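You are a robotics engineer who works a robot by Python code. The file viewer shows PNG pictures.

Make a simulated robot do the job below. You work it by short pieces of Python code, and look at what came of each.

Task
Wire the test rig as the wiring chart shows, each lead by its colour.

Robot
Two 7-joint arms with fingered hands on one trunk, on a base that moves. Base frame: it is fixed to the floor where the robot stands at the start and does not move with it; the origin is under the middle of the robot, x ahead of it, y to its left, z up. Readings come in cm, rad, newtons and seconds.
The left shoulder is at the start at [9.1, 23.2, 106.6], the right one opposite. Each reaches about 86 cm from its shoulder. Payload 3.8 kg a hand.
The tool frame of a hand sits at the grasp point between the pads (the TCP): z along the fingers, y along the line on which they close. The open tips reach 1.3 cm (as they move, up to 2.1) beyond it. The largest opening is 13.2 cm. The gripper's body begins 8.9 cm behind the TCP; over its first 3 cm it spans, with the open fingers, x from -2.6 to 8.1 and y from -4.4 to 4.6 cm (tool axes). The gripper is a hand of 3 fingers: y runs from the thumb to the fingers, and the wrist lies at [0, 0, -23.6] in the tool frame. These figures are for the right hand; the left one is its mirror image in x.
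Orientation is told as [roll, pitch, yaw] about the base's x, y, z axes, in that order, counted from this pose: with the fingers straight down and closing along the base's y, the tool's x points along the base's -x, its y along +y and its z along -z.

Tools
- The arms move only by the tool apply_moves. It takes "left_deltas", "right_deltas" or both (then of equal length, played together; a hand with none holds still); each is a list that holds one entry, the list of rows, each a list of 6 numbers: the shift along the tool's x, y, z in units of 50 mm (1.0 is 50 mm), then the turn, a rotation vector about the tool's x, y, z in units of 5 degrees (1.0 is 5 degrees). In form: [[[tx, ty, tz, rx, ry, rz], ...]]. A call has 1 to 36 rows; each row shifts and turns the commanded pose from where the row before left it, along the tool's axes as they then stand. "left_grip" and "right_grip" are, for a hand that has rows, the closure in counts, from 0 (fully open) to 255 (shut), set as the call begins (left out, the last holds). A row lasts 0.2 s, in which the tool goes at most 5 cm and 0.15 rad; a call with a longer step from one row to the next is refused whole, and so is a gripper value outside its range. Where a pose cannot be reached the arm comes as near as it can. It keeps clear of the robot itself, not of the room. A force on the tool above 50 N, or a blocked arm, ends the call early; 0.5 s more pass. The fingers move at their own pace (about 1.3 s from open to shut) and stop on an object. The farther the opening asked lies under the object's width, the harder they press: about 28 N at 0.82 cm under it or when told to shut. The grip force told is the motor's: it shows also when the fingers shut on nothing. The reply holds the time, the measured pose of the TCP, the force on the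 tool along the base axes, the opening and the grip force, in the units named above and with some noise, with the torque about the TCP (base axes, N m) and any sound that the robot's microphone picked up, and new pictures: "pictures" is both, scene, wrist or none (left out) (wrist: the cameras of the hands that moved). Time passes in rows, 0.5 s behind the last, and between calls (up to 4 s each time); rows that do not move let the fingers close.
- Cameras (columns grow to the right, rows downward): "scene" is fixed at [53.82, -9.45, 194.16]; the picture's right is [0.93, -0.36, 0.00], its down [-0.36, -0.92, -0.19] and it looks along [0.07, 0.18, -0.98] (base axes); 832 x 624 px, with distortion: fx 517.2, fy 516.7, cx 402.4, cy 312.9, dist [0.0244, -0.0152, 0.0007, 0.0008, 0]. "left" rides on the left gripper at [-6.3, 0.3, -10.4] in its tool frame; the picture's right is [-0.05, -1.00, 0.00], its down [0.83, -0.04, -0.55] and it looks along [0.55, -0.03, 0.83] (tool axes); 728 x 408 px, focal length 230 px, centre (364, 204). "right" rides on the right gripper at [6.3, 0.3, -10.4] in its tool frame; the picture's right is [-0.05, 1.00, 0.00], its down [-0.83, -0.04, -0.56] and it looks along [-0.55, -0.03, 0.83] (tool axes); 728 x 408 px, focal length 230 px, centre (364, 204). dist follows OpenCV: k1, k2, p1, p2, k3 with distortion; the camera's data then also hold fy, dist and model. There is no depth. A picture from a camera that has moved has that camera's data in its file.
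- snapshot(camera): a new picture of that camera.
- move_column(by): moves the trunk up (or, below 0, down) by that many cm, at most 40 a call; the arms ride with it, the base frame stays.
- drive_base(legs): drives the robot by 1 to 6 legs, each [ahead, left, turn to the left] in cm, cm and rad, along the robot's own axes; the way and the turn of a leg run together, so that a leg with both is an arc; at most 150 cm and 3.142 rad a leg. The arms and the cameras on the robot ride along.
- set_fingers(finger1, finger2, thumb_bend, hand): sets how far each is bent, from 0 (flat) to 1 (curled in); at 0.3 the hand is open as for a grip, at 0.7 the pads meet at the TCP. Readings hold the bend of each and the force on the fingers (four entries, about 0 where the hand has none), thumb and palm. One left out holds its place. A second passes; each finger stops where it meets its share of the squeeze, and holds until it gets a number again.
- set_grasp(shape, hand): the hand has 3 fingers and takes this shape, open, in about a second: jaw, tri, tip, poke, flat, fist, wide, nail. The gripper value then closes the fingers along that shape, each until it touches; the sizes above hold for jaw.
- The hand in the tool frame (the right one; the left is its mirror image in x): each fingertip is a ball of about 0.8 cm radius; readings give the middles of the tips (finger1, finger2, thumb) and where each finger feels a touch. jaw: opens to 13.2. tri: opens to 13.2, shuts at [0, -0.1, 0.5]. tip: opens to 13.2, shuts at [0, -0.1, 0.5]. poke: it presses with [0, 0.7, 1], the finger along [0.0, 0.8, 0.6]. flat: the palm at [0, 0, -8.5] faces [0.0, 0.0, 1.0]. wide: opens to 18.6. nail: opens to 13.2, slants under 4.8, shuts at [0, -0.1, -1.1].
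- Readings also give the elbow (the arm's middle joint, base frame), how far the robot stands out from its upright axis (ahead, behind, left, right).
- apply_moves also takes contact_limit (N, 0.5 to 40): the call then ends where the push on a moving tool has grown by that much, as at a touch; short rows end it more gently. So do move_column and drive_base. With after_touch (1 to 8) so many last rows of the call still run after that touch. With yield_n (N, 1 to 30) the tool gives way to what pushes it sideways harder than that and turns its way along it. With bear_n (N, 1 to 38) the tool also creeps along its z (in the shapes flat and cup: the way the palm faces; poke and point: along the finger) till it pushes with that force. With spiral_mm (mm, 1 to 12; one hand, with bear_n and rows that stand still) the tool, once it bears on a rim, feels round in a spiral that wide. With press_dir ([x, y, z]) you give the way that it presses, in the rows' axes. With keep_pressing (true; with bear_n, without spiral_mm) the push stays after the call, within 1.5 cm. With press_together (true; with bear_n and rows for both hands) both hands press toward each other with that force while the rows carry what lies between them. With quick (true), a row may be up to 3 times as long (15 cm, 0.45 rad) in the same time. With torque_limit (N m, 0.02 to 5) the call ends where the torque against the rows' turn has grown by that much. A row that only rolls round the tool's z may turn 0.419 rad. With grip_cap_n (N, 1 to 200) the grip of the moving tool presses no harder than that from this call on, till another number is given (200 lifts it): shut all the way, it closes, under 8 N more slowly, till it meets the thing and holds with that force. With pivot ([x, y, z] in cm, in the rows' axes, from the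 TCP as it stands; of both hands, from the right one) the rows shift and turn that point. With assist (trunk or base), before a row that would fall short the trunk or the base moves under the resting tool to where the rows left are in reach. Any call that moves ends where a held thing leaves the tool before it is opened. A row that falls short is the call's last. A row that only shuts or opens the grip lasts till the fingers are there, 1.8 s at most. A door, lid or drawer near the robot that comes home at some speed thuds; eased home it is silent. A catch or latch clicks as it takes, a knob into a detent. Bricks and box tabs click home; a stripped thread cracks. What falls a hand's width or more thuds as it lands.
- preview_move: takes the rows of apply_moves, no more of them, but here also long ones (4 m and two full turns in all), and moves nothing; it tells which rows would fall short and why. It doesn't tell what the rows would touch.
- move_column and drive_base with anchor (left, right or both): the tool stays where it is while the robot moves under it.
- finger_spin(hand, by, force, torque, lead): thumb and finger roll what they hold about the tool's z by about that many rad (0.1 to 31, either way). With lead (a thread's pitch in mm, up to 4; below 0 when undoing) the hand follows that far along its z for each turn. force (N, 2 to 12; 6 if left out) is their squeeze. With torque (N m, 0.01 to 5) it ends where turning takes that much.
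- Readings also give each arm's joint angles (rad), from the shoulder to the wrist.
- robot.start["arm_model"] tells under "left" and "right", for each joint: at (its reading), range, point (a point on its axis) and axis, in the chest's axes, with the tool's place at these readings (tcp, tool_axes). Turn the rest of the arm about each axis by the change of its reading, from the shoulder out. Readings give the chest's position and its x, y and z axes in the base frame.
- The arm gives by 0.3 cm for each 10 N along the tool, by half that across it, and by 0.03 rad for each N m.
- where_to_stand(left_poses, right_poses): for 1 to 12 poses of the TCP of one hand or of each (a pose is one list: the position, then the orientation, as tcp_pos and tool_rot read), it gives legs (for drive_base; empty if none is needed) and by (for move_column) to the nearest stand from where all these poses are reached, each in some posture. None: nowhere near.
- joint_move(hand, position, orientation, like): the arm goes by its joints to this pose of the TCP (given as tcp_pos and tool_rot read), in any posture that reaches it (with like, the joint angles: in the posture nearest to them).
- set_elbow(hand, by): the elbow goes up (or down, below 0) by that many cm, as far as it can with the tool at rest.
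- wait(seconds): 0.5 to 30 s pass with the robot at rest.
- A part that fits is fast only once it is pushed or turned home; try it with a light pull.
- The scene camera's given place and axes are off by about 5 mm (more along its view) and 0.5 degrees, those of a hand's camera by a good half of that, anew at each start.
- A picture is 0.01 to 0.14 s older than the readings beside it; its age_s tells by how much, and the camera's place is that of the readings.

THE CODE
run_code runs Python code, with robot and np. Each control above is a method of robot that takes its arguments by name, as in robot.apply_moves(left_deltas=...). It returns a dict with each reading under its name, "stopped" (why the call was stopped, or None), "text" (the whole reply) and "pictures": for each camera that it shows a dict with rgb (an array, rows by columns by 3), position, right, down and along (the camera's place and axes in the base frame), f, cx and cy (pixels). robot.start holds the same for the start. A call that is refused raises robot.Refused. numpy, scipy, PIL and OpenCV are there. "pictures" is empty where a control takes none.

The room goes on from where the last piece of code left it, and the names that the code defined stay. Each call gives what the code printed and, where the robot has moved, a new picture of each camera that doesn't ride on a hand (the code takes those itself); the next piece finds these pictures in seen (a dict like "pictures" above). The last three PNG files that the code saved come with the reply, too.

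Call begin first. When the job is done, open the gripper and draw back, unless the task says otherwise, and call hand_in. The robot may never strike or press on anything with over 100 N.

Request:
begin()

```text
The code runs in /workdir/runs/start0.
t: 0.0
left_tcp_pos: [44.06, 25.18, 112.19]
left_tool_rot: [-0.001, 0.0, 0.001]
left_wrist_force: [-0.4, -0.8, 0.3]
left_torque: [-0.01, 0.02, 0.03]
left_finger_gap: 13.18
left_grasp_force: 0.1
left_shape: jaw
left_bend: [0.3, 0.3, 0.3]
left_finger forces: [0.0, 0.1, 0.1, 0.0, 0.0, 0.0]
left_fingertips: [[-1.15, 7.41, 0.48], [1.23, 7.43, 0.55], [-0.15, -7.56, 0.38]]
left_joint angles: [2.588, 1.417, -1.346, 1.686, -1.007, 2.011, -0.604]
left_elbow: [26.86, 45.37, 121.87]
right_tcp_pos: [29.83, -5.51, 118.2]
right_tool_rot: [0.001, -0.002, -0.002]
right_wrist_force: [-0.4, 0.8, 0.1]
right_torque: [0.0, -0.01, -0.01]
right_finger_gap: 13.22
right_grasp_force: 0.1
right_shape: jaw
right_bend: [0.3, 0.3, 0.3]
right_finger forces: [0.0, 0.1, 0.1, 0.0, 0.1, 0.0]
right_fingertips: [[1.15, 7.39, 0.45], [-1.15, 7.42, 0.43], [0.04, -7.55, 0.39]]
right_joint angles: [2.679, 0.918, -0.969, 1.747, 2.4, -2.011, 0.187]
right_elbow: [32.77, -31.6, 127.2]
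trunk travel left (down, up): [-35.0, 13.2]
robot x, y, heading: [-0.23, -0.16, 0.001]
stands out: [52.7, 28.0, 52.1, 38.5]
chest position: [4.7, -0.0, 104.88]
chest axes: [[0.874, 0.0, -0.4859], [0.0, 1.0, 0.0], [0.4859, 0.0, 0.874]]
at 0 s; pictures: scene
```

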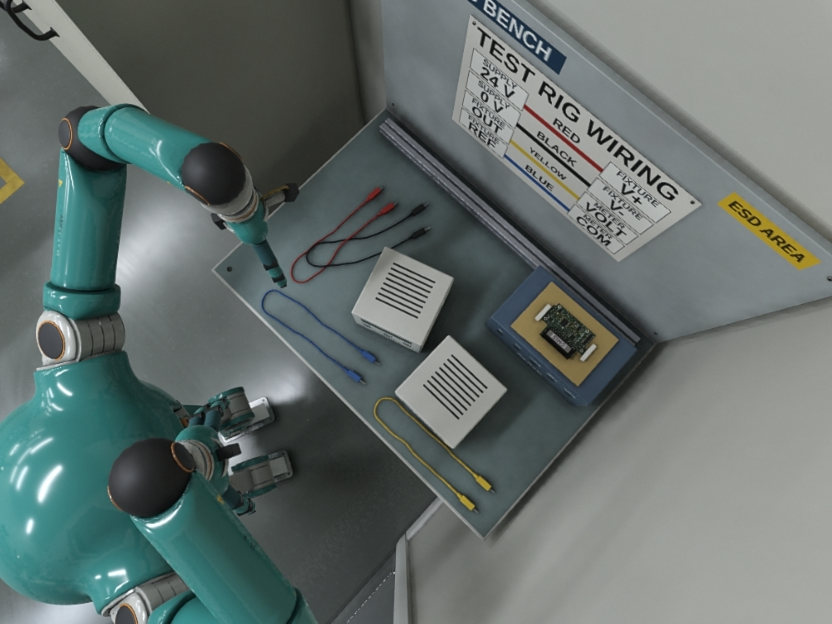

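```python
from PIL import Image
import cv2, json
def save(p,name,scale=1,crop=None):
    a=p['rgb'] if isinstance(p,dict) else p
    if crop: a=a[crop[1]:crop[3],crop[0]:crop[2]]
    im=Image.fromarray(np.ascontiguousarray(a))
    if scale!=1: im=im.resize((int(im.width*scale),int(im.height*scale)),Image.BICUBIC)
    im.save(name)
print(robot.start.keys())
sc=robot.start['pictures']['scene']
print({k:v for k,v in sc.items() if k!='rgb'})
save(sc,'s.png',2.5,(200,80,680,560))
for c in ['left','right']:
    r=robot.snapshot(camera=c)
    p=r['pictures'][c]; print({k:v for k,v in p.items() if k!='rgb'})
    save(p,c+'.png',1.6)
print(robot.start['arm_model'])
```

```text
dict_keys(['stopped', 'text', 't', 'left_tcp_pos', 'left_tool_rot', 'left_wrist_force', 'left_torque', 'left_finger_gap', 'left_grasp_force', 'left_shape', 'left_bend', 'left_finger forces', 'left_fingertips', 'left_joint angles', 'left_elbow', 'right_tcp_pos', 'right_tool_rot', 'right_wrist_force', 'right_torque', 'right_finger_gap', 'right_grasp_force', 'right_shape', 'right_bend', 'right_finger forces', 'right_fingertips', 'right_joint angles', 'right_elbow', 'trunk travel left (down, up)', 'robot x, y, heading', 'stands out', 'chest position', 'chest axes', 'pictures', 'arm_model'])
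{'position': array([ 53.82,  -9.45, 194.16]), 'right': array([ 0.9323, -0.3618,  0.    ]), 'down': array([-0.3553, -0.9154, -0.189 ]), 'along': array([ 0.0684,  0.1762, -0.982 ]), 'f': 517.2, 'cx': 402.4, 'cy': 312.9, 'fy': 516.7, 'dist': array([ 0.0244, -0.0152,  0.0007,  0.0008,  0.    ]), 'model': 'radial', 'age_s': 0.075}
{'position': array([ 50.39,  25.53, 122.79]), 'right': array([ 0.0527, -0.9986, -0.001 ]), 'down': array([-0.8312, -0.0444,  0.5542]), 'along': array([-0.5535, -0.0283, -0.8324]), 'f': 230.5, 'cx': 364.0, 'cy': 204.0, 'age_s': 0.035}
{'position': array([ 23.74,  -5.36, 128.58]), 'right': array([0.0528, 0.9987, 0.0018]), 'down': array([ 0.8299, -0.0449,  0.5561]), 'along': array([ 0.5554, -0.0279, -0.8312]), 'f': 230.5, 'cx': 364.0, 'cy': 204.0, 'age_s': 0.038}
{'left': {'at': [2.58797, 1.41721, -1.34565, 1.68634, -1.00723, 2.00992, -0.60371], 'range': [[-1.15192, 2.96706], [-0.40143, 2.56563], [-2.56563, 2.56563], [0.03491, 2.51327], [-2.86234, 2.86234], [-2.00713, 2.00713], [-3.00197, 3.00197]], 'point': [[2.0, 17.39, 0.0], [3.07, 23.18, 3.61], [5.3, 30.42, 9.62], [11.3, 45.35, 25.71], [14.38, 40.23, 33.7], [19.29, 25.16, 46.28], [21.96, 25.16, 41.47]], 'axis': [[0.0, -0.9553, -0.2955], [-0.8506, -0.1554, 0.5023], [-0.2304, -0.7486, -0.6217], [0.9347, 0.0075, -0.3554], [-0.2424, 0.7448, -0.6217], [0.7192, 0.568, 0.4001], [-0.4863, 0.0002, 0.8738]], 'slides': [False, False, False, False, False, False, False], 'tcp': [30.78, 25.15, 25.63], 'tool_axes': [[-0.8738, -0.0004, -0.4863], [-0.0002, 1.0, -0.0004], [0.4863, -0.0002, -0.8738]]}, 'right': {'at': [2.67891, 0.91892, -0.96901, 1.7469, 2.4, -2.0101, 0.18605], 'range': [[-1.15192, 2.96706], [-0.40143, 2.56563], [-2.56563, 2.56563], [0.03491, 2.51327], [-2.86234, 2.86234], [-2.00713, 2.00713], [-3.00197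, 3.00197]], 'point': [[2.0, -17.39, 0.0], [2.91, -23.15, 3.69], [6.43, -26.43, 12.09], [13.76, -31.58, 33.01], [11.32, -23.67, 38.56], [4.19, -5.68, 44.48], [6.86, -5.66, 39.67]], 'axis': [[0.0, -0.9553, 0.2955], [0.8949, -0.1319, -0.4264], [0.3635, -0.3388, 0.8678], [-0.8843, -0.4186, 0.207], [-0.3523, 0.8889, 0.2928], [0.8591, 0.1831, 0.4779], [0.4858, 0.002, -0.8741]], 'slides': [False, False, False, False, False, False, False], 'tcp': [15.67, -5.63, 23.82], 'tool_axes': [[-0.8741, 0.0019, -0.4858], [0.0006, 1.0, 0.0027], [0.4858, 0.002, -0.8741]]}}
at 0 s; pictures: s.png, left.png, right.png
```

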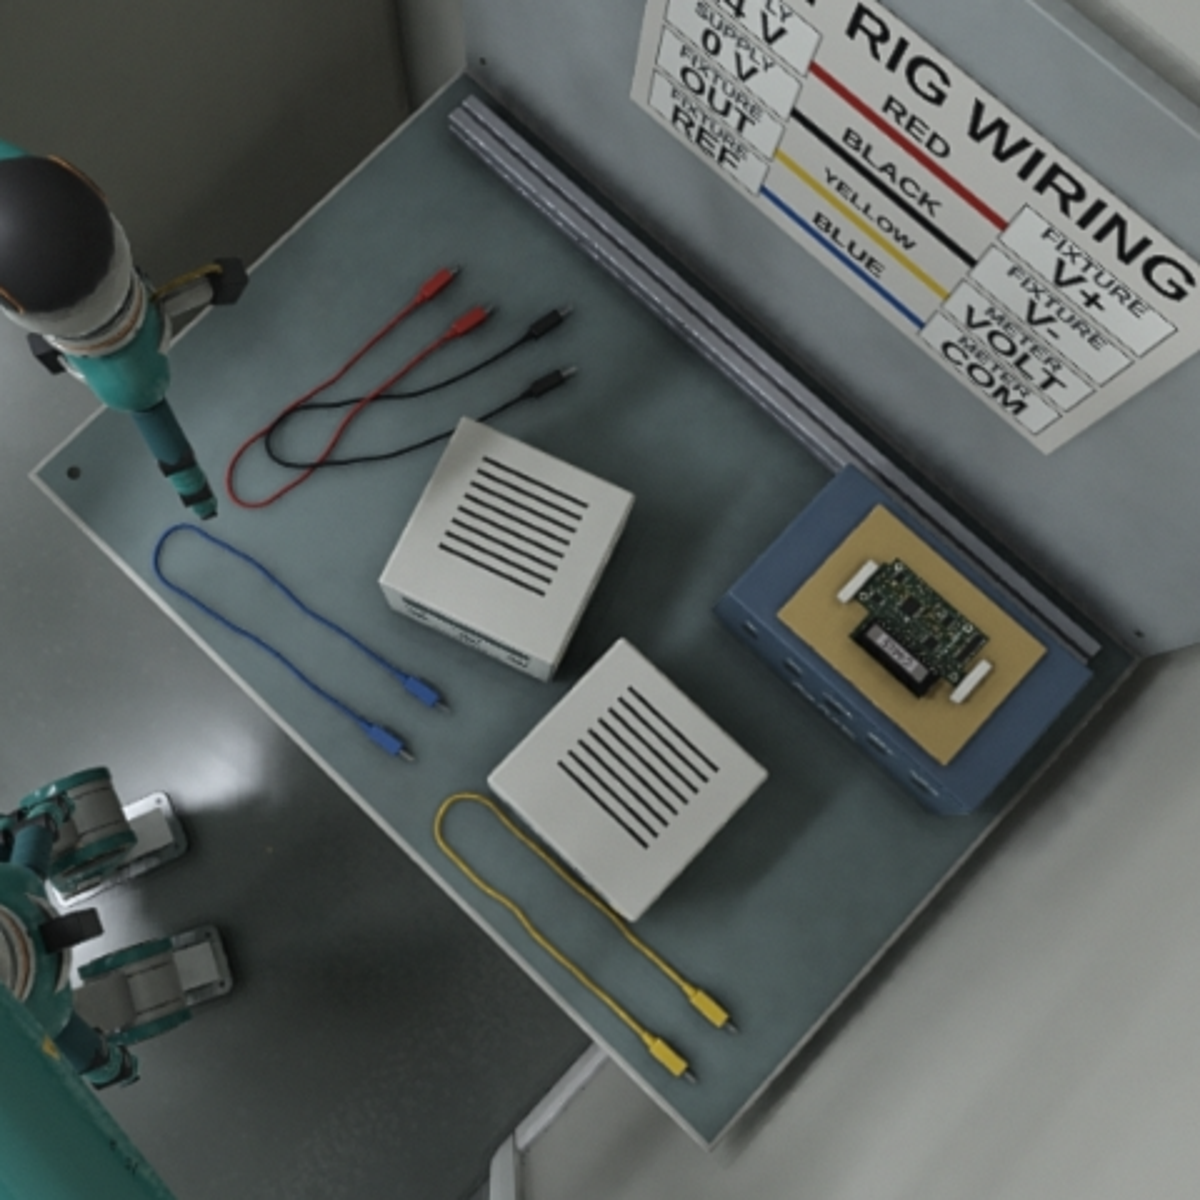

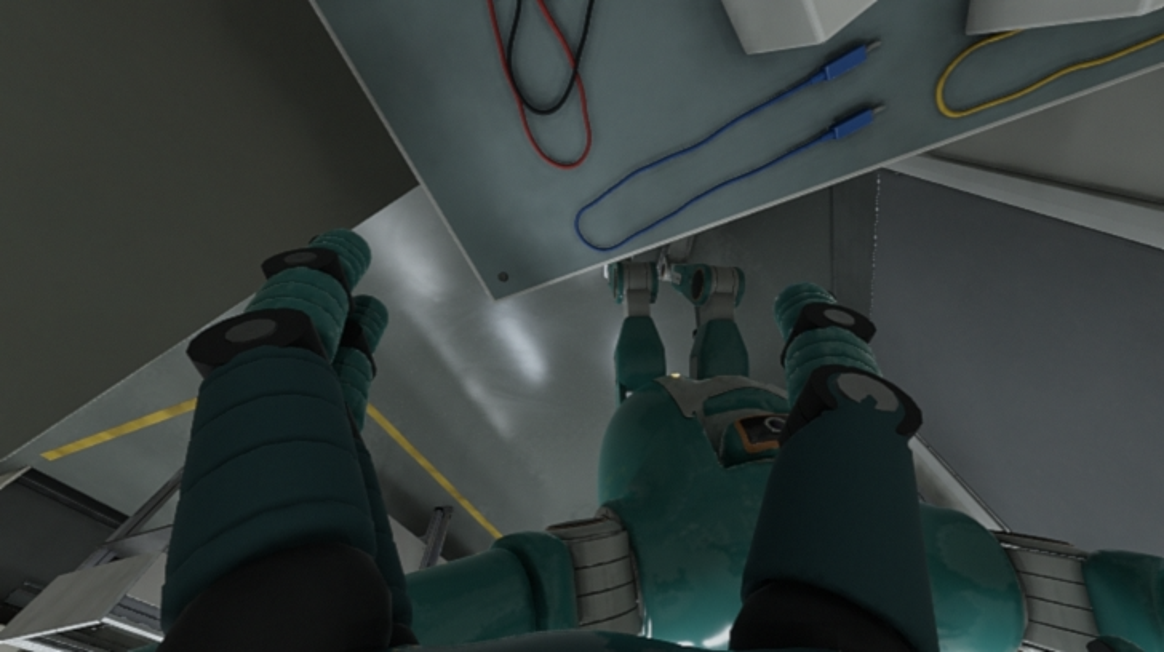

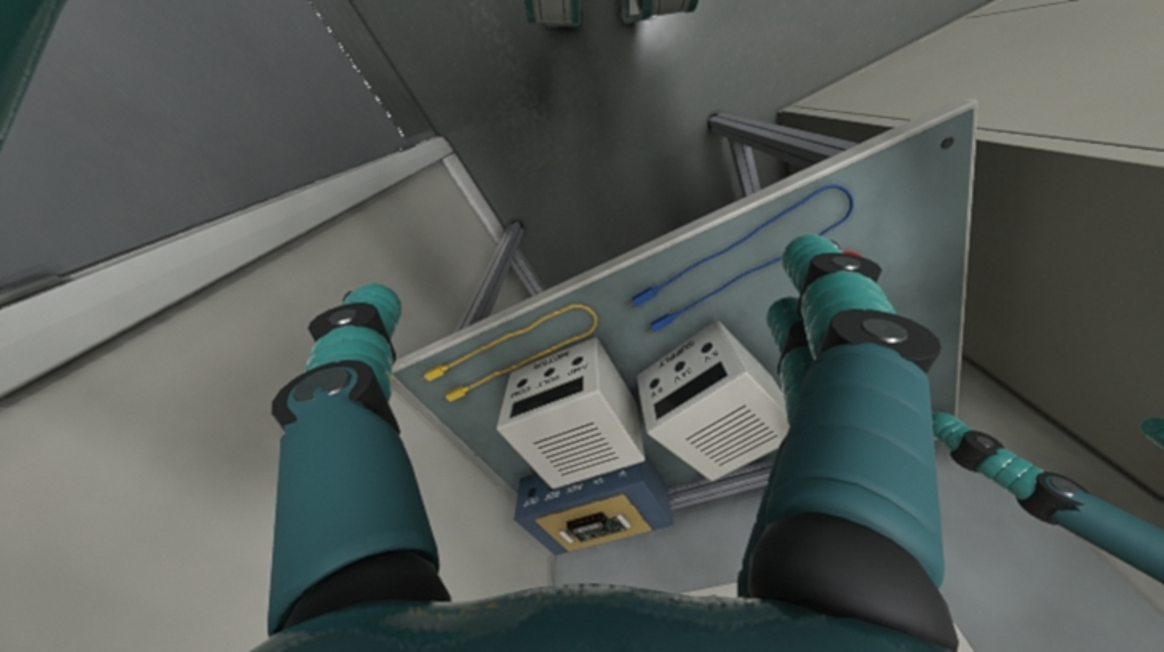

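```python
from scipy.spatial.transform import Rotation as Rot
P0={'scene':sc}
for c in ['left','right']:
    P0[c]=robot.snapshot(camera=c)['pictures'][c]
def ray(p,u,v):
    if 'dist' in p and p['dist'] is not None:
        K=np.array([[p['f'],0,p['cx']],[0,p.get('fy',p['f']),p['cy']],[0,0,1]])
        x,y=cv2.undistortPoints(np.array([[[u,v]]],float),K,np.array(p['dist']))[0,0]
    else:
        x=(u-p['cx'])/p['f']; y=(v-p['cy'])/p['f']
    d=np.array(p['along'])+x*np.array(p['right'])+y*np.array(p['down'])
    return np.array(p['position'],float),d/np.linalg.norm(d)
def proj(p,X):
    X=np.atleast_2d(np.array(X,float))-p['position']
    c=np.stack([X@p['right'],X@p['down'],X@p['along']],1)
    if 'dist' in p and p['dist'] is not None:
        K=np.array([[p['f'],0,p['cx']],[0,p.get('fy',p['f']),p['cy']],[0,0,1]])
        return cv2.projectPoints(c,np.zeros(3),np.zeros(3),K,np.array(p['dist']))[0][:,0]
    return np.stack([p['cx']+p['f']*c[:,0]/c[:,2],p['cy']+p['f']*c[:,1]/c[:,2]],1)
def onz(p,u,v,z):
    o,d=ray(p,u,v); return o+d*(z-o[2])/d[2]
def tri(obs):
    A=np.zeros((3,3));b=np.zeros(3);rs=[]
    for p,u,v in obs:
        o,d=ray(p,u,v);M=np.eye(3)-np.outer(d,d);A+=M;b+=M@o;rs.append((o,d))
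    X=np.linalg.solve(A,b)
    return X,[round(float(np.linalg.norm(np.cross(X-o,d))),2) for o,d in rs]
np.set_printoptions(precision=2,suppress=True,linewidth=150)
S=lambda u,v:(sc,200+u/2.5,80+v/2.5)
L=lambda u,v:(P0['left'],u/1.6,v/1.6)
R_=lambda u,v:(P0['right'],u/1.6,v/1.6)
print('corner',tri([S(30,474),L(497,299),R_(975,102)]))
print('hole',tri([S(73,472),L(503,277),R_(947,143)]))
print('corner2',tri([S(710,1150),R_(392,370)]))
print('blue1',tri([S(385,740),L(853,124),R_(645,296)]))
print('blue2',tri([S(423,691),L(845,62),R_(662,322)]))
print('y1',tri([S(668,1056),R_(436,374)]))
print('y2',tri([S(709,1008),R_(456,395)]))
print('meter top',tri([S(488,781),R_(600,391)]),tri([S(634,921),R_(498,428)]))
save(sc,'a.png',4,(440,0,720,280))
save(np.ascontiguousarray(P0['right']['rgb'][::-1,::-1]),'b.png',6,(728-500,408-360,728-300,408-190))
```

```text
corner (array([27.28, 34.59, 84.33]), [1.23, 0.8, 0.54])
hole (array([30.86, 33.25, 85.01]), [1.14, 0.67, 0.55])
corner2 (array([ 60.25, -38.07,  83.67]), [0.56, 0.56])
blue1 (array([47.83,  1.47, 85.84]), [0.78, 0.66, 0.26])
blue2 (array([52.16,  4.11, 85.77]), [0.71, 0.65, 0.15])
y1 (array([ 59.66, -29.97,  85.86]), [0.45, 0.45])
y2 (array([ 64.05, -27.84,  86.03]), [0.37, 0.37])
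meter top (array([53.91, -5.2 , 97.09]), [0.36, 0.36]) (array([ 60.31, -18.48,  96.38]), [0.36, 0.36])
at 0 s; pictures: a.png, b.png
```

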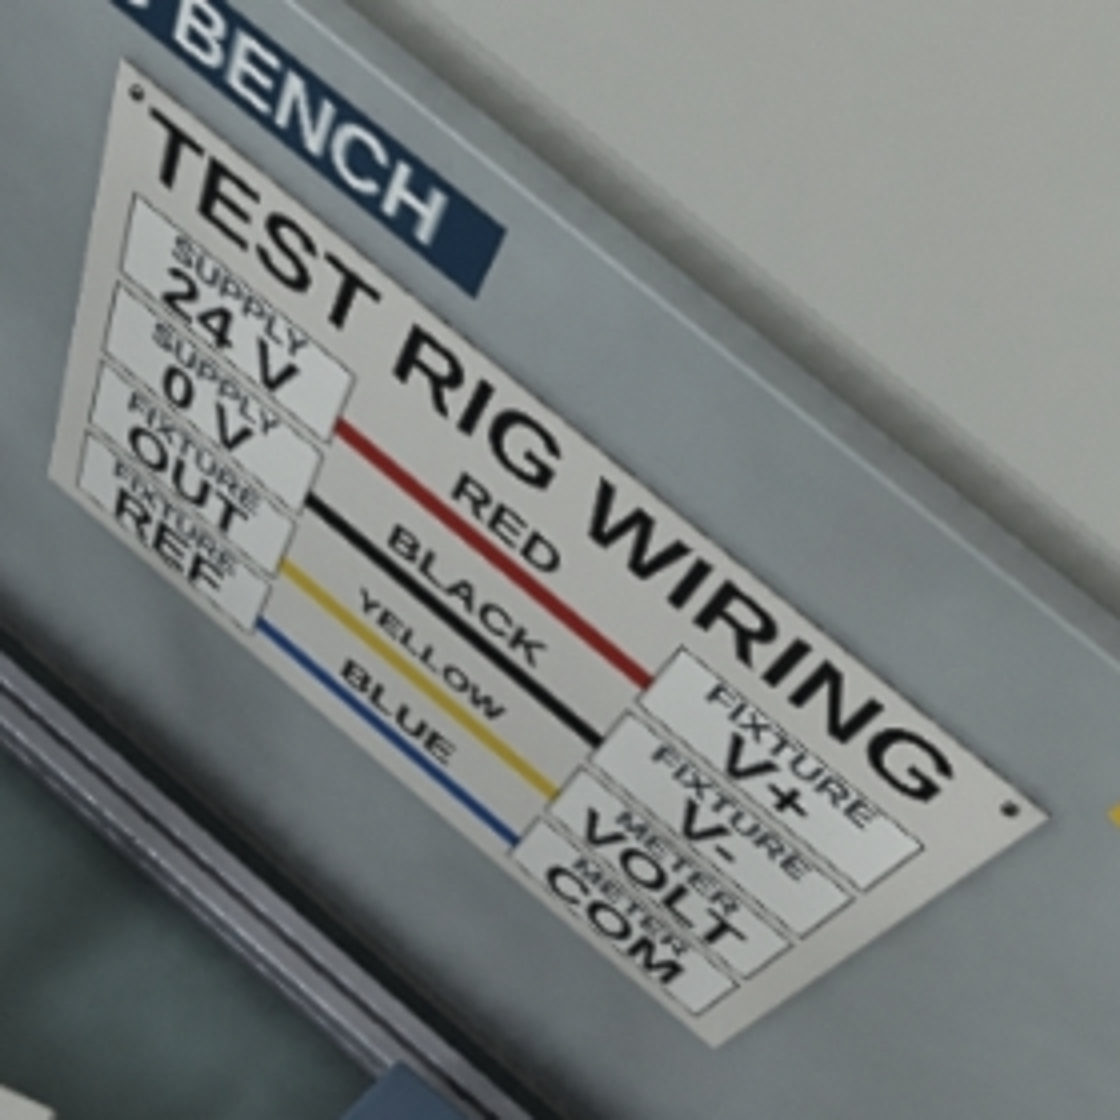

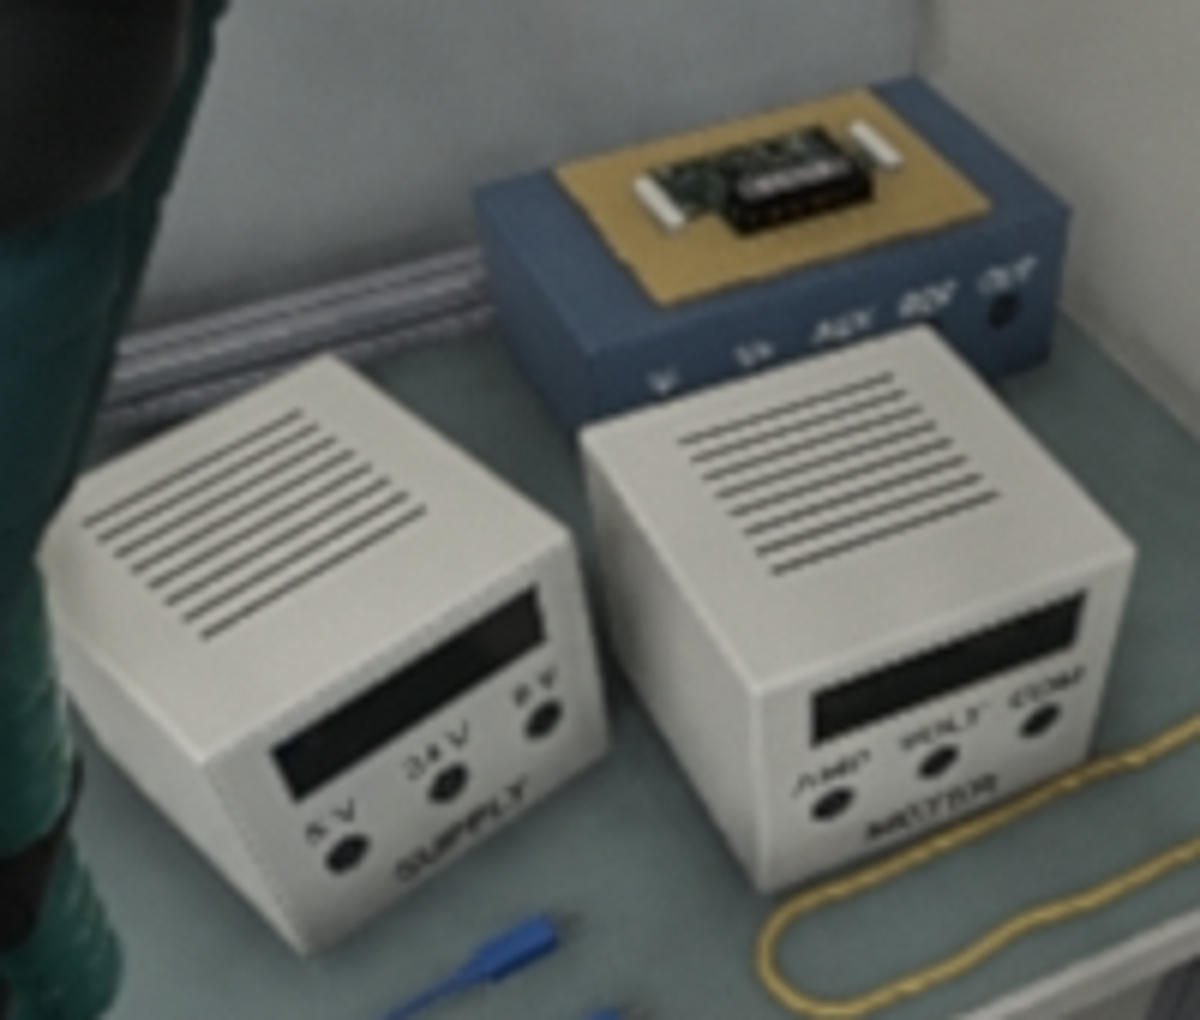

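```python
from PIL import ImageDraw
def ortho(p,z,x0,x1,y0,y1,s=12,name=None,grid=5):
    # up = +x, left = +y
    H=int((x1-x0)*s);W=int((y1-y0)*s)
    xs=x1-(np.arange(H)+.5)/s; ys=y1-(np.arange(W)+.5)/s
    X,Y=np.meshgrid(xs,ys,indexing='ij')
    uv=proj(p,np.stack([X.ravel(),Y.ravel(),np.full(X.size,z)],1)).reshape(H,W,2).astype(np.float32)
    im=Image.fromarray(cv2.remap(p['rgb'],uv[...,0],uv[...,1],cv2.INTER_CUBIC))
    d=ImageDraw.Draw(im,'RGBA')
    if grid:
        for x in np.arange(np.ceil(x0/grid)*grid,x1,grid):
            d.line([(0,(x1-x)*s),(W,(x1-x)*s)],fill=(255,255,0,60)); d.text((2,(x1-x)*s),'%g'%x,fill=(255,255,0,255))
        for y in np.arange(np.ceil(y0/grid)*grid,y1,grid):
            d.line([((y1-y)*s,0),((y1-y)*s,H)],fill=(255,255,0,60)); d.text(((y1-y)*s+2,2),'%g'%y,fill=(255,255,0,255))
    if name: im.save(name)
    return im
ortho(sc,85,15,115,-50,65,10,'a.png')
for n,pts,z in [('supply',[(379,581),(551,674),(635,496),(464,417)],97),('meter',[(488,781),(634,921),(768,774),(621,637)],97),('fixture',[(729,595),(967,809),(1092,669),(848,464)],92),('bench',[(30,474),(710,1150),(1142,656),(467,70)],85)]:
    Q=np.array([onz(*S(*q),z) for q in pts]);print(n,Q,[round(np.linalg.norm(Q[i]-Q[(i+1)%4]),1) for i in range(4)],[round(np.degrees(np.arctan2(*(Q[(i+1)%4]-Q[i])[1::-1])),1) for i in range(4)])
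B=lambda u,v:(P0['right'],499.5-u/6,359.5-v/6)
print(tri([S(729,595),B(590,352)]),tri([S(967,809),B(1072,208)]),tri([S(848,464),B(472,192)]))
print(tri([S(379,581),B(205,765)]),tri([S(551,674),B(570,528)]),tri([S(635,496),B(330,352)]))
print(tri([S(488,781),B(755,692)]),tri([S(634,921),B(1135,548)]),tri([S(768,774),B(922,325)]),tri([S(621,637),B(582,432)]))
```

```text
supply [[51.56 11.59 97.  ]
 [61.2   0.18 97.  ]
 [72.37 10.72 97.  ]
 [62.3  21.49 97.  ]] [np.float64(14.9), np.float64(15.4), np.float64(14.8), np.float64(14.6)] [np.float64(-49.8), np.float64(43.3), np.float64(133.1), np.float64(-137.3)]
meter [[ 53.9   -5.56  97.  ]
 [ 60.18 -18.77  97.  ]
 [ 73.47 -12.58  97.  ]
 [ 67.19   0.88  97.  ]] [np.float64(14.6), np.float64(14.7), np.float64(14.9), np.float64(14.8)] [np.float64(-64.6), np.float64(25.0), np.float64(115.0), np.float64(-154.2)]
fixture [[ 77.24   1.44  92.  ]
 [ 87.76 -20.73  92.  ]
 [101.57 -14.37  92.  ]
 [ 90.55   7.96  92.  ]] [np.float64(24.5), np.float64(15.2), np.float64(24.9), np.float64(14.8)] [np.float64(-64.6), np.float64(24.7), np.float64(116.3), np.float64(-153.9)]
bench [[ 26.21  34.13  85.  ]
 [ 59.9  -38.22  85.  ]
 [109.24 -15.22  85.  ]
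 [ 75.57  56.63  85.  ]] [np.float64(79.8), np.float64(54.4), np.float64(79.3), np.float64(54.2)] [np.float64(-65.0), np.float64(25.0), np.float64(115.1), np.float64(-155.5)]
(array([76.81,  1.26, 93.84]), [0.02, 0.02]) (array([ 87.19, -20.67,  93.65]), [0.12, 0.12]) (array([89.93,  7.49, 93.78]), [0.16, 0.16])
(array([51.61, 11.41, 97.27]), [0.12, 0.12]) (array([61.12,  0.48, 97.66]), [0.37, 0.37]) (array([72.36, 10.63, 97.12]), [0.07, 0.07])
(array([53.9 , -5.33, 97.02]), [0.23, 0.23]) (array([ 60.28, -18.54,  96.59]), [0.28, 0.28]) (array([ 73.57, -12.41,  96.65]), [0.18, 0.18]) (array([67.2 ,  0.84, 96.95]), [0.04, 0.04])
at 0 s; pictures: a.png
```

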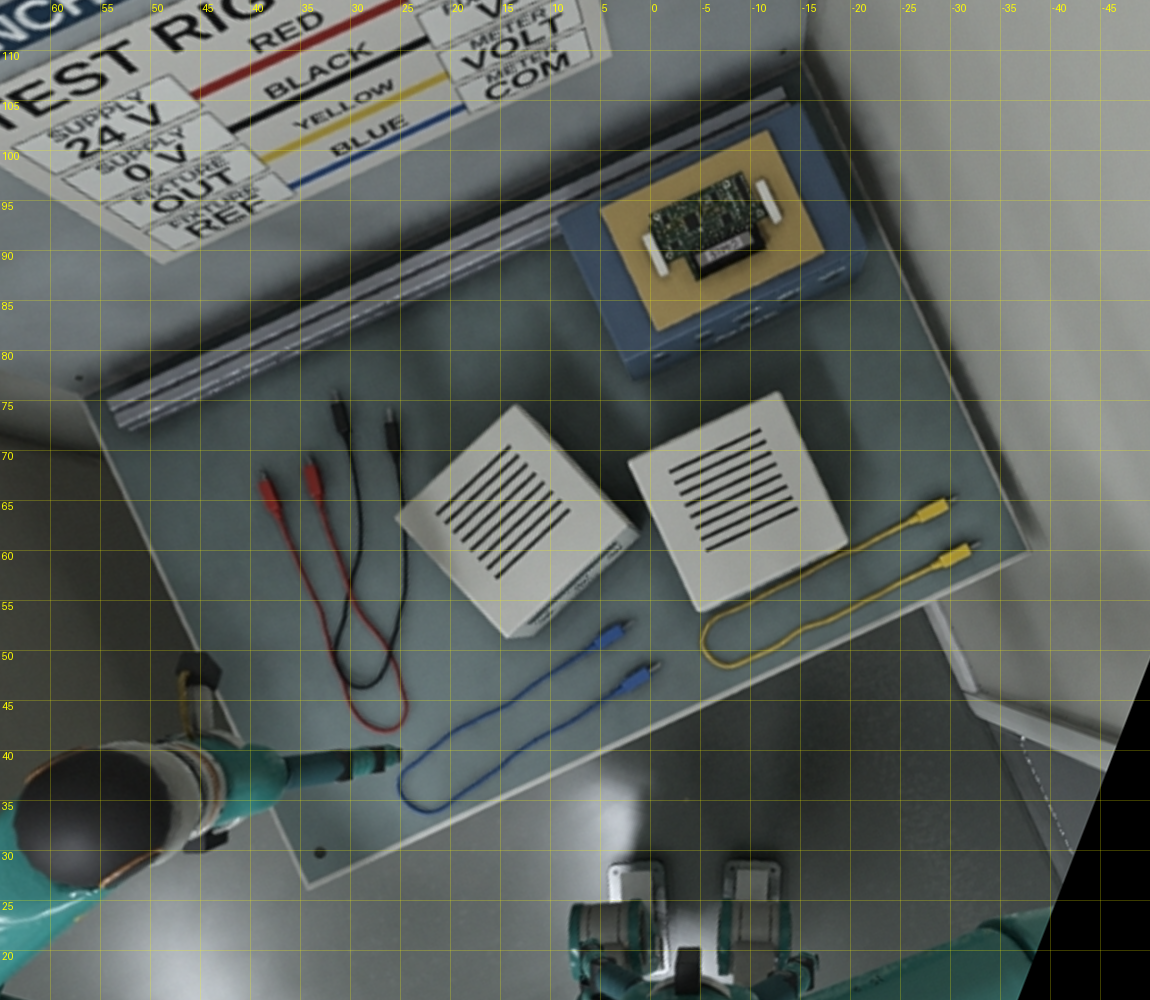

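```python
TH=np.radians(25)
U=np.array([np.cos(TH),np.sin(TH),0]);V=np.array([-np.sin(TH),np.cos(TH),0]);Z=np.array([0,0,1.])
def uv(X): X=np.array(X); return np.stack([X@U,X@V,X[...,2]],-1)
def xy(u,v,z): return u*U+v*V+z*Z
R0=np.diag([-1.,1,-1])
def RM(rpy): return Rot.from_euler('xyz',rpy).as_matrix()@R0
def RPY(R): return Rot.from_matrix(R@R0).as_euler('xyz')
print('door base',uv(onz(sc,406,538,0)),uv(onz(sc,440,500,0)),uv(onz(sc,340,615,0)))
print('tri',[uv(tri(o)[0]) for o in [[(sc,403,540),R_(445,145)]]])
print('R floor',uv(onz(*R_(445,150),0)),uv(onz(*R_(500,235),0)),uv(onz(*R_(350,0),0)),uv(onz(*R_(780,110),0)),uv(onz(*R_(990,0),0)),uv(onz(*R_(712,120),0)))
print('L floor',uv(onz(*L(418,186),0)),uv(onz(*L(0,462),0)))
print('wall corner',uv(onz(sc,660,343,85)))
def pose(u,v,z,yaw,pitch=0): return list(xy(u,v,z))+[0,np.radians(pitch),np.radians(yaw)]
ps=[pose(66,-35,90,25),pose(66,-52,90,25),pose(43,-35,89,25),list(np.array([53,3,89]))+[0,0,np.radians(43)],[59.7,-30,86,0,0,np.radians(-65)],[47.8,1.5,86,0,0,np.radians(-65)]]
r=robot.where_to_stand(right_poses=ps);print(r['text'])
r=robot.where_to_stand(right_poses=ps+[[65,38,86,0,0,0.4],[73,31,86,0,0,0.2]]);print(r['text'])
```

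```text
door base [ 14.46 -62.09   0.  ] [ 31.99 -62.1    0.  ] [-18.87 -62.75   0.  ]
tri [array([ 13.62, -61.6 ,  -0.78])]
R floor [ 15.25 -61.94   0.  ] [ 46.42 -62.67   0.  ] [-24.77 -60.51   0.  ] [54.07 34.32  0.  ] [54.48 88.46  0.  ] [47.   15.43  0.  ]
L floor [50.24 61.09 -0.  ] [ 16.03 351.78   0.  ]
wall corner [ 92.94 -60.52  85.  ]
legs: [[22.5, 0.0, 0.0]]
by: 0.0
legs: [[15.0, 7.5, 0.0], [0.0, 0.0, 0.524]]
by: -20.0
at 0 s; pictures: scene
```

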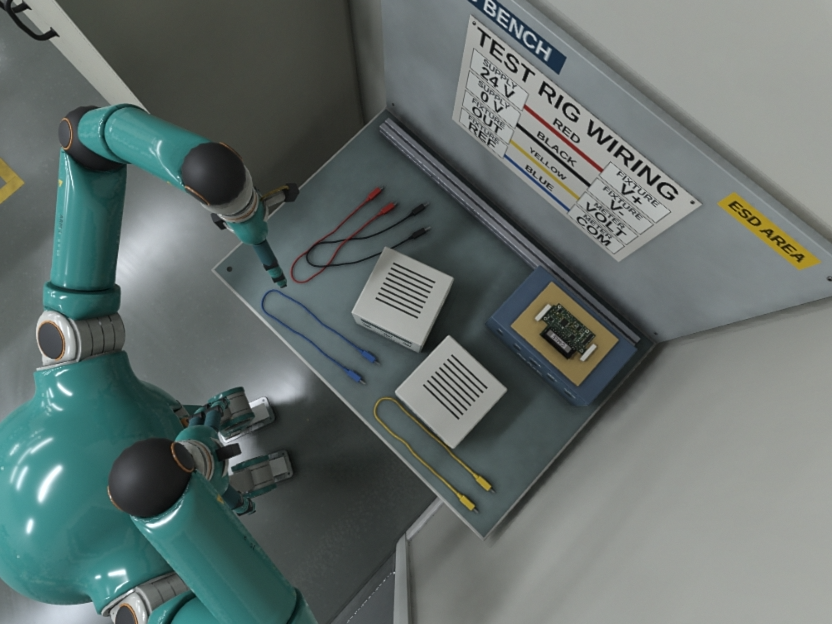

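```python
st=robot.start
def upd(r):
    global st
    if 'right_tcp_pos' in r: st=r
    if r.get('stopped'): print('STOPPED:',r['stopped'])
    return r
def cur(h): return np.array(st[h+'_tcp_pos'],float),RM(st[h+'_tool_rot'])
def rows_between(p,R,p1,R1,step=2.5,rstep=0.1,n=None):
    rv=Rot.from_matrix(R.T@R1).as_rotvec()
    if n is None: n=max(1,int(np.ceil(max(np.linalg.norm(p1-p)/step,np.linalg.norm(rv)/rstep))))
    rows=[];Rc=R.copy();dR=Rot.from_rotvec(rv/n).as_matrix()
    for i in range(n):
        rows.append(list(Rc.T@(p1-p)/n/5)+list(np.degrees(rv/n)/5));Rc=Rc@dR
    return [[float(x) for x in r] for r in rows]
def path_rows(h,wps,step=2.5,rstep=0.1):
    p,R=cur(h);rows=[]
    for p1,R1 in wps:
        p1=p if p1 is None else np.array(p1,float); R1=R if R1 is None else R1
        rows+=rows_between(p,R,p1,R1,step,rstep);p,R=p1,R1
    return rows
def show(h='right'):
    p,R=cur(h)
    print(h,'xyz',p,'uv',uv(p),'rpy',np.degrees(st[h+'_tool_rot']),'F',st[h+'_wrist_force'],'gap',st[h+'_finger_gap'],'gf',st[h+'_grasp_force'],'elb',uv(st[h+'_elbow']),'q',np.array(st[h+'_joint angles']))
def prev(h,wps,**k):
    rows=path_rows(h,wps,step=4.9,rstep=0.14)
    r=robot.preview_move(**{h+'_deltas':[rows]});print(r['text']);return r
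def go(h,wps,step=2.5,rstep=0.1,grip=None,quiet=False,**k):
    rows=path_rows(h,wps,step,rstep)
    while rows:
        a={h+'_deltas':[rows[:36]]};rows=rows[36:]
        if grip is not None:a[h+'_grip']=grip
        r=upd(robot.apply_moves(**a,**k))
        if r['stopped']:break
    extra=[l for l in r['text'].split('\n') if not l.startswith(('left_','right_','t:','trunk travel','robot x','stands out','chest '))]
    if not quiet: print(extra);show(h)
    return r
def snap(c,name=None,scale=1.6,crop=None):
    p=robot.snapshot(camera=c)['pictures'][c]
    if name: save(p,name,scale,crop)
    return p
def Rd(yaw,pitch=0,roll=0): return RM(np.radians([roll,pitch,yaw]))
for shp in ['tip','nail','tri','jaw']:
    r=upd(robot.set_grasp(shape=shp,hand='right'))
    for g in [0,150,200,255]:
        r=upd(robot.apply_moves(right_deltas=[[[0]*6]],right_grip=g))
        print(shp,g,r['right_finger_gap'],r['right_fingertips'],r['right_bend'],r['right_grasp_force'])
        if g==200: globals()['im_'+shp]=snap('right')['rgb']
    r=upd(robot.apply_moves(right_deltas=[[[0]*6]],right_grip=0))
save(np.vstack([np.hstack([im_tip,im_nail]),np.hstack([im_tri,im_jaw])]),'a.png')
print(r['text'])
```

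```text
tip 0 13.22 [[1.15, 7.39, 0.45], [-1.15, 7.42, 0.43], [0.04, -7.55, 0.39]] [0.3, 0.3, 0.3] 0.1
tip 150 5.01 [[1.17, 3.29, 0.5], [-1.17, 3.28, 0.51], [-0.01, -3.39, 0.36]] [0.55, 0.55, 0.55] 0.1
tip 200 2.88 [[1.2, 2.07, 0.3], [-1.23, 2.06, 0.46], [0.06, -2.01, 0.3]] [0.62, 0.62, 0.62] 0.0
tip 255 0.01 [[1.2, 0.28, 0.45], [-1.24, 0.31, 0.45], [0.0, -0.38, 0.25]] [0.72, 0.72, 0.72] 27.7
nail 0 13.13 [[1.24, 7.37, 0.57], [-1.2, 7.49, 0.43], [-0.06, -7.48, 0.42]] [0.3, 0.3, 0.3] 0.0
nail 150 5.47 [[1.26, 3.44, -0.59], [-1.17, 3.51, -0.56], [-0.02, -3.57, -0.69]] [0.56, 0.56, 0.42] 0.0
nail 200 3.13 [[1.19, 2.24, -1.04], [-1.21, 2.27, -1.14], [0.0, -2.42, -1.24]] [0.66, 0.66, 0.51] 0.1
nail 255 0.02 [[1.24, 0.18, -1.29], [-1.2, 0.2, -1.13], [0.01, -0.62, -1.37]] [0.77, 0.77, 0.89] 27.7
tri 0 13.16 [[1.19, 7.35, 0.49], [-1.2, 7.45, 0.52], [-0.02, -7.55, 0.38]] [0.3, 0.3, 0.3] 0.0
tri 150 5.34 [[1.19, 3.52, 0.54], [-1.18, 3.45, 0.47], [-0.01, -3.54, 0.35]] [0.54, 0.54, 0.54] 0.0
tri 200 2.85 [[1.18, 2.17, 0.51], [-1.21, 2.09, 0.57], [-0.02, -2.27, 0.44]] [0.62, 0.62, 0.61] 0.0
tri 255 0.0 [[1.2, 0.21, 0.32], [-1.18, 0.2, 0.22], [-0.01, -0.06, 0.09]] [0.73, 0.73, 0.73] 28.2
jaw 0 13.15 [[1.21, 7.37, 0.62], [-1.22, 7.35, 0.53], [-0.05, -7.49, 0.39]] [0.3, 0.3, 0.3] 0.1
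jaw 150 4.67 [[1.24, 2.98, 0.48], [-1.22, 3.01, 0.5], [0.01, -3.18, 0.36]] [0.57, 0.57, 0.56] 0.0
jaw 200 2.6 [[1.24, 2.22, 0.5], [-1.13, 2.23, 0.46], [0.04, -2.19, 0.4]] [0.62, 0.62, 0.62] 0.1
jaw 255 0.01 [[1.21, 0.48, 0.37], [-1.18, 0.33, 0.37], [-0.03, -0.29, 0.21]] [0.72, 0.72, 0.71] 27.8
t: 29.1
left_tcp_pos: [44.06, 25.18, 112.19]
left_tool_rot: [-0.001, 0.0, 0.001]
left_wrist_force: [-0.5, -0.2, 0.2]
left_mean force: [-0.06, 0.05, -0.17]
left_torque: [0.0, 0.03, 0.02]
left_finger_gap: 13.18
left_grasp_force: 0.2
left_shape: jaw
left_bend: [0.3, 0.3, 0.3]
left_finger forces: [0.0, 0.0, 0.0, 0.0, 0.1, 0.0]
left_fingertips: [[-1.15, 7.41, 0.48], [1.23, 7.43, 0.55], [-0.15, -7.56, 0.38]]
left_joint angles: [2.588, 1.417, -1.346, 1.686, -1.007, 2.011, -0.604]
left_elbow: [26.86, 45.37, 121.87]
right_tcp_pos: [29.83, -5.51, 118.2]
right_tool_rot: [0.001, -0.002, -0.002]
right_wrist_force: [-0.8, -0.9, -0.6]
right_mean force: [-0.01, -0.04, 0.01]
right_torque: [0.0, 0.0, -0.03]
right_finger_gap: 13.12
right_grasp_force: 0.1
right_shape: jaw
right_bend: [0.3, 0.3, 0.28]
right_finger forces: [0.0, 0.1, 0.0, 0.0, 0.0, 0.1]
right_fingertips: [[1.24, 7.41, 0.45], [-1.23, 7.45, 0.5], [-0.01, -7.54, 0.56]]
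right_joint angles: [2.679, 0.918, -0.969, 1.747, 2.4, -2.011, 0.187]
right_elbow: [32.77, -31.6, 127.2]
right joints allow a turn about the tool's z of: [2.967, -3.142]
trunk travel left (down, up): [-35.0, 13.2]
robot x, y, heading: [-0.23, -0.16, 0.001]
stands out: [52.7, 28.0, 52.1, 38.5]
chest position: [4.7, -0.0, 104.88]
chest axes: [[0.874, 0.0, -0.4859], [0.0, 1.0, 0.0], [0.4859, 0.0, 0.874]]
at 29 s; pictures: scene, a.png
```

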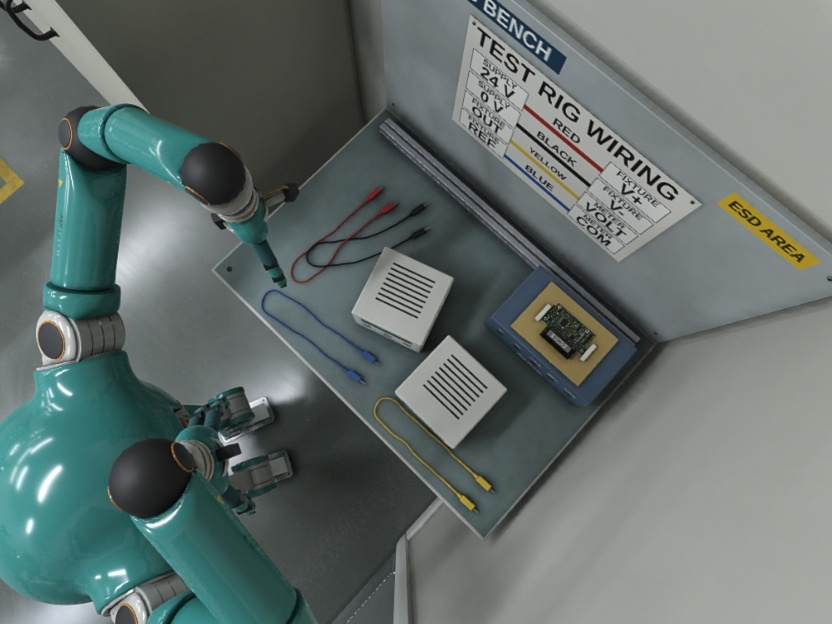

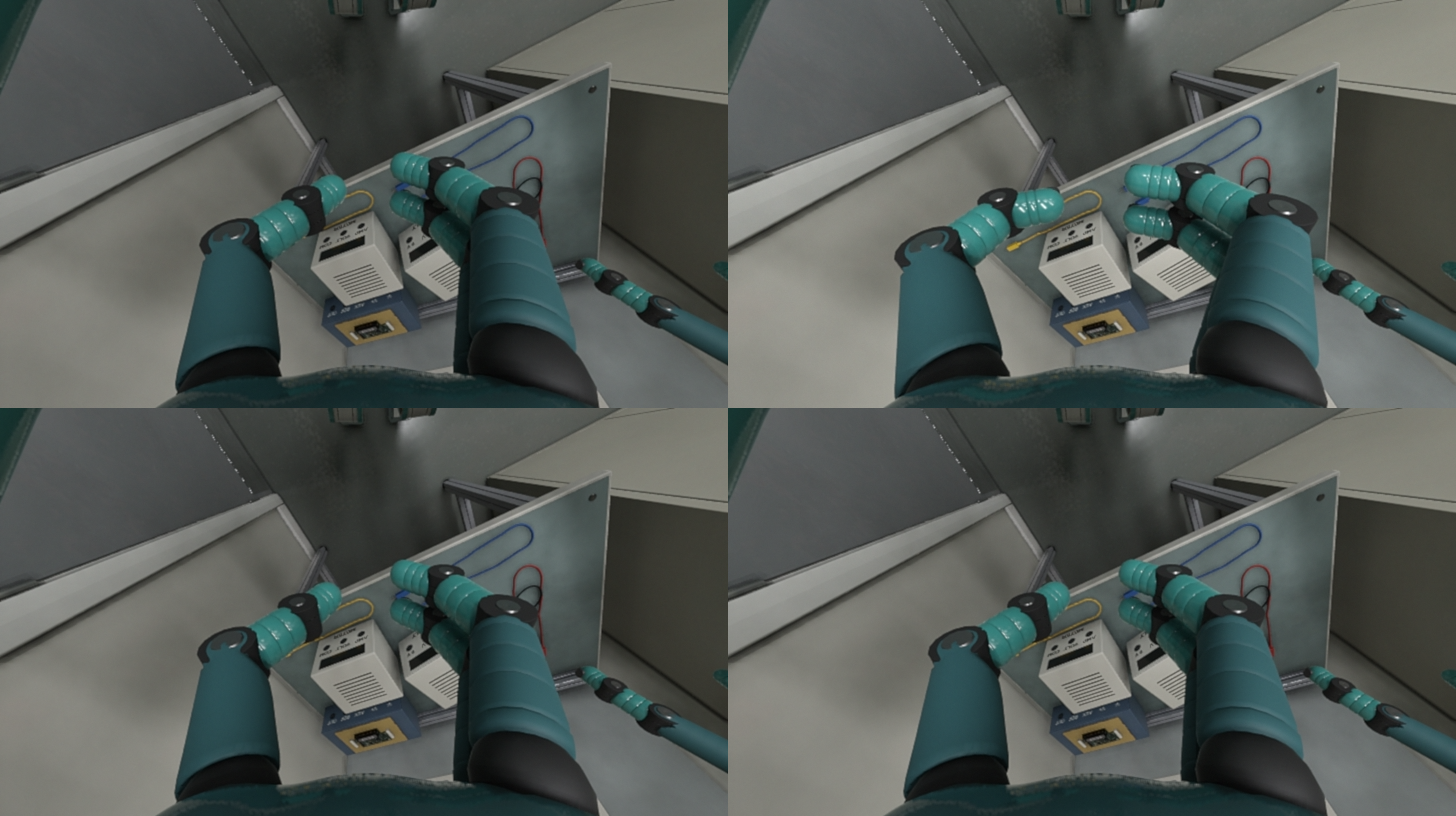

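```python
prev('left',[([34,16,112],None)])
go('left',[([34,16,112],None)],grip=200)
go('right',[([30,-12,114],None)],grip=190)
```

```text
every row is in reach
left fingertips at the last pose, as now bent (base frame): [[35.1, 23.4, 111.6], [32.7, 23.4, 111.6], [33.9, 8.5, 111.7]]
["left joints allow a turn about the tool's z of: [2.967, -3.142]"]
left xyz [ 33.92  15.86 112.27] uv [ 37.44   0.04 112.27] rpy [ 0.06 -0.11  0.06] F [-0.2, -0.2, -0.7] gap 4.39 gf 0.0 elb [ 42.71  27.41 125.01] q [ 2.71  1.33 -1.29  1.98 -0.77  1.88 -0.17]
["right joints allow a turn about the tool's z of: [2.967, -3.142]"]
right xyz [ 30.05 -12.18 113.81] uv [ 22.09 -23.74 113.81] rpy [ 0.17 -0.11 -0.11] F [-0.2, -0.6, 0.1] gap 6.68 gf 0.0 elb [ 12.69 -48.4  123.7 ] q [ 2.53  1.14 -0.9   1.98  2.42 -1.98  0.15]
at 32 s; pictures: scene
```

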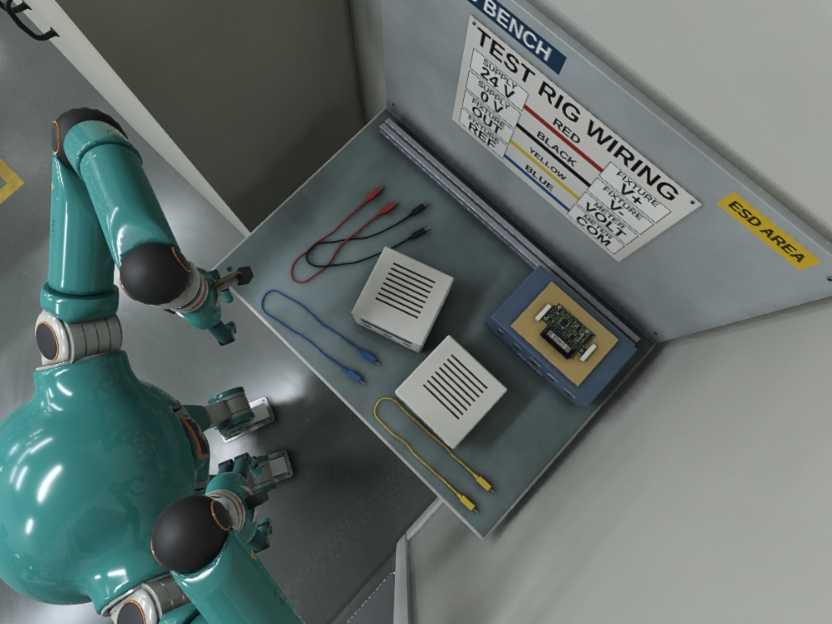

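```python
r=upd(robot.drive_base(legs=[[0,0,0.436],[10,-4,0]]));print(r['text'])
show('left');show('right')
```

```text
t: 35.5
left_tcp_pos: [34.89, 29.33, 112.14]
left_tool_rot: [0.0, -0.001, 0.437]
left_wrist_force: [0.3, 0.1, -0.5]
left_torque: [-0.01, 0.08, 0.03]
left_finger_gap: 2.79
left_grasp_force: 0.0
left_shape: jaw
left_bend: [0.61, 0.61, 0.62]
left_finger forces: [0.0, 0.1, 0.1, 0.0, 0.0, 0.0]
left_fingertips: [[-1.17, 2.21, 0.49], [1.27, 2.21, 0.44], [-0.03, -2.28, 0.38]]
left_joint angles: [2.71, 1.33, -1.288, 1.983, -0.768, 1.876, -0.171]
left_elbow: [17.05, 50.83, 124.74]
right_tcp_pos: [43.23, 2.26, 113.85]
right_tool_rot: [0.003, 0.0, 0.432]
right_wrist_force: [0.6, 0.0, -0.5]
right_torque: [0.0, 0.01, 0.01]
right_finger_gap: 3.37
right_grasp_force: 0.1
right_shape: jaw
right_bend: [0.6, 0.6, 0.6]
right_finger forces: [0.0, 0.1, 0.1, 0.1, 0.1, 0.0]
right_fingertips: [[1.2, 2.49, 0.54], [-1.22, 2.51, 0.41], [-0.02, -2.63, 0.41]]
right_joint angles: [2.536, 1.134, -0.904, 1.981, 2.416, -1.983, 0.152]
right_elbow: [56.13, -20.6, 123.88]
trunk travel left (down, up): [-35.1, 13.1]
robot x, y, heading: [10.37, 0.73, 0.433]
stands out: [42.8, 28.0, 49.4, 45.8]
chest position: [14.98, 2.44, 104.99]
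chest axes: [[0.7924, 0.3689, -0.4859], [-0.4218, 0.9067, 0.0004], [0.4407, 0.2047, 0.874]]
left xyz [ 34.89  29.33 112.14] uv [ 44.02  11.84 112.14] rpy [ 0.   -0.06 25.04] F [0.3, 0.1, -0.5] gap 2.79 gf 0.0 elb [ 36.93  38.86 124.74] q [ 2.71  1.33 -1.29  1.98 -0.77  1.88 -0.17]
right xyz [ 43.23   2.26 113.85] uv [ 40.13 -16.22 113.85] rpy [ 0.17  0.   24.75] F [0.6, 0.0, -0.5] gap 3.37 gf 0.1 elb [ 42.17 -42.39 123.88] q [ 2.54  1.13 -0.9   1.98  2.42 -1.98  0.15]
at 35 s; pictures: scene
```

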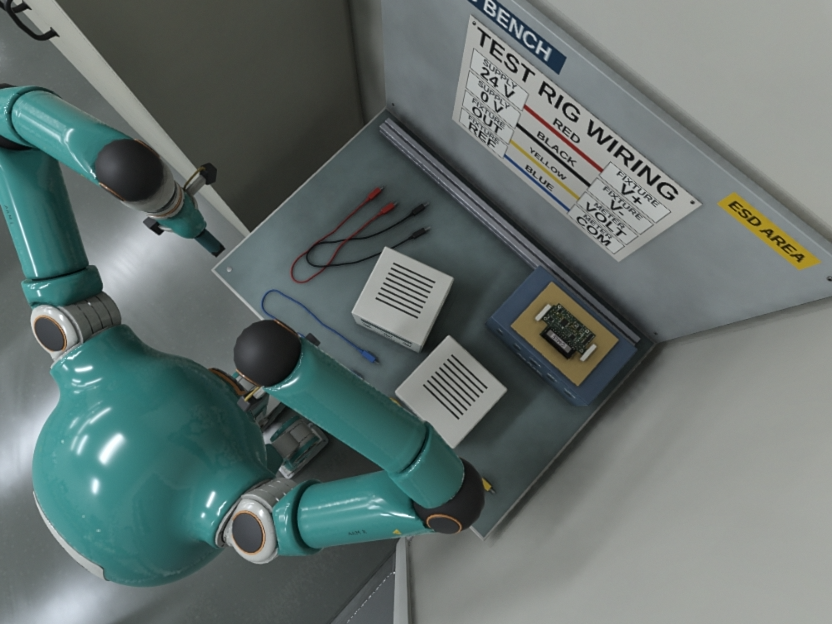

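```python
wp=[(xy(42,-18,96),Rd(25))]
prev('right',wp)
go('right',wp,grip=60)
obs={}
obs['a']=snap('right')
save(obs['a']['rgb'][::-1,::-1],'a.png',2)
go('right',[(xy(43,-18,90),Rd(25))])
obs['b']=snap('right')
save(obs['b']['rgb'][::-1,::-1],'b.png',2)
```

```text
every row is in reach
right fingertips at the last pose, as now bent (base frame): [[43.4, 3.2, 95.5], [45.6, 4.2, 95.5], [46.7, -0.9, 95.6]]
["right joints allow a turn about the tool's z of: [2.967, -3.316]"]
right xyz [45.44  1.33 95.91] uv [ 41.74 -18.    95.91] rpy [ 0.17  0.   24.81] F [-1.0, 0.3, 0.9] gap 9.99 gf 0.0 elb [ 42.61 -47.59 115.71] q [ 2.19  1.28 -1.06  2.41  2.08 -1.65  0.11]
["right joints allow a turn about the tool's z of: [2.967, -3.142]"]
right xyz [46.59  1.86 90.02] uv [ 43.01 -18.    90.02] rpy [ 0.    0.11 25.38] F [-0.9, -0.1, 0.1] gap 9.99 gf 0.0 elb [ 43.48 -47.88 112.94] q [ 2.06  1.26 -1.16  2.45  1.88 -1.56  0.1 ]
at 39 s; pictures: scene, a.png, b.png
```

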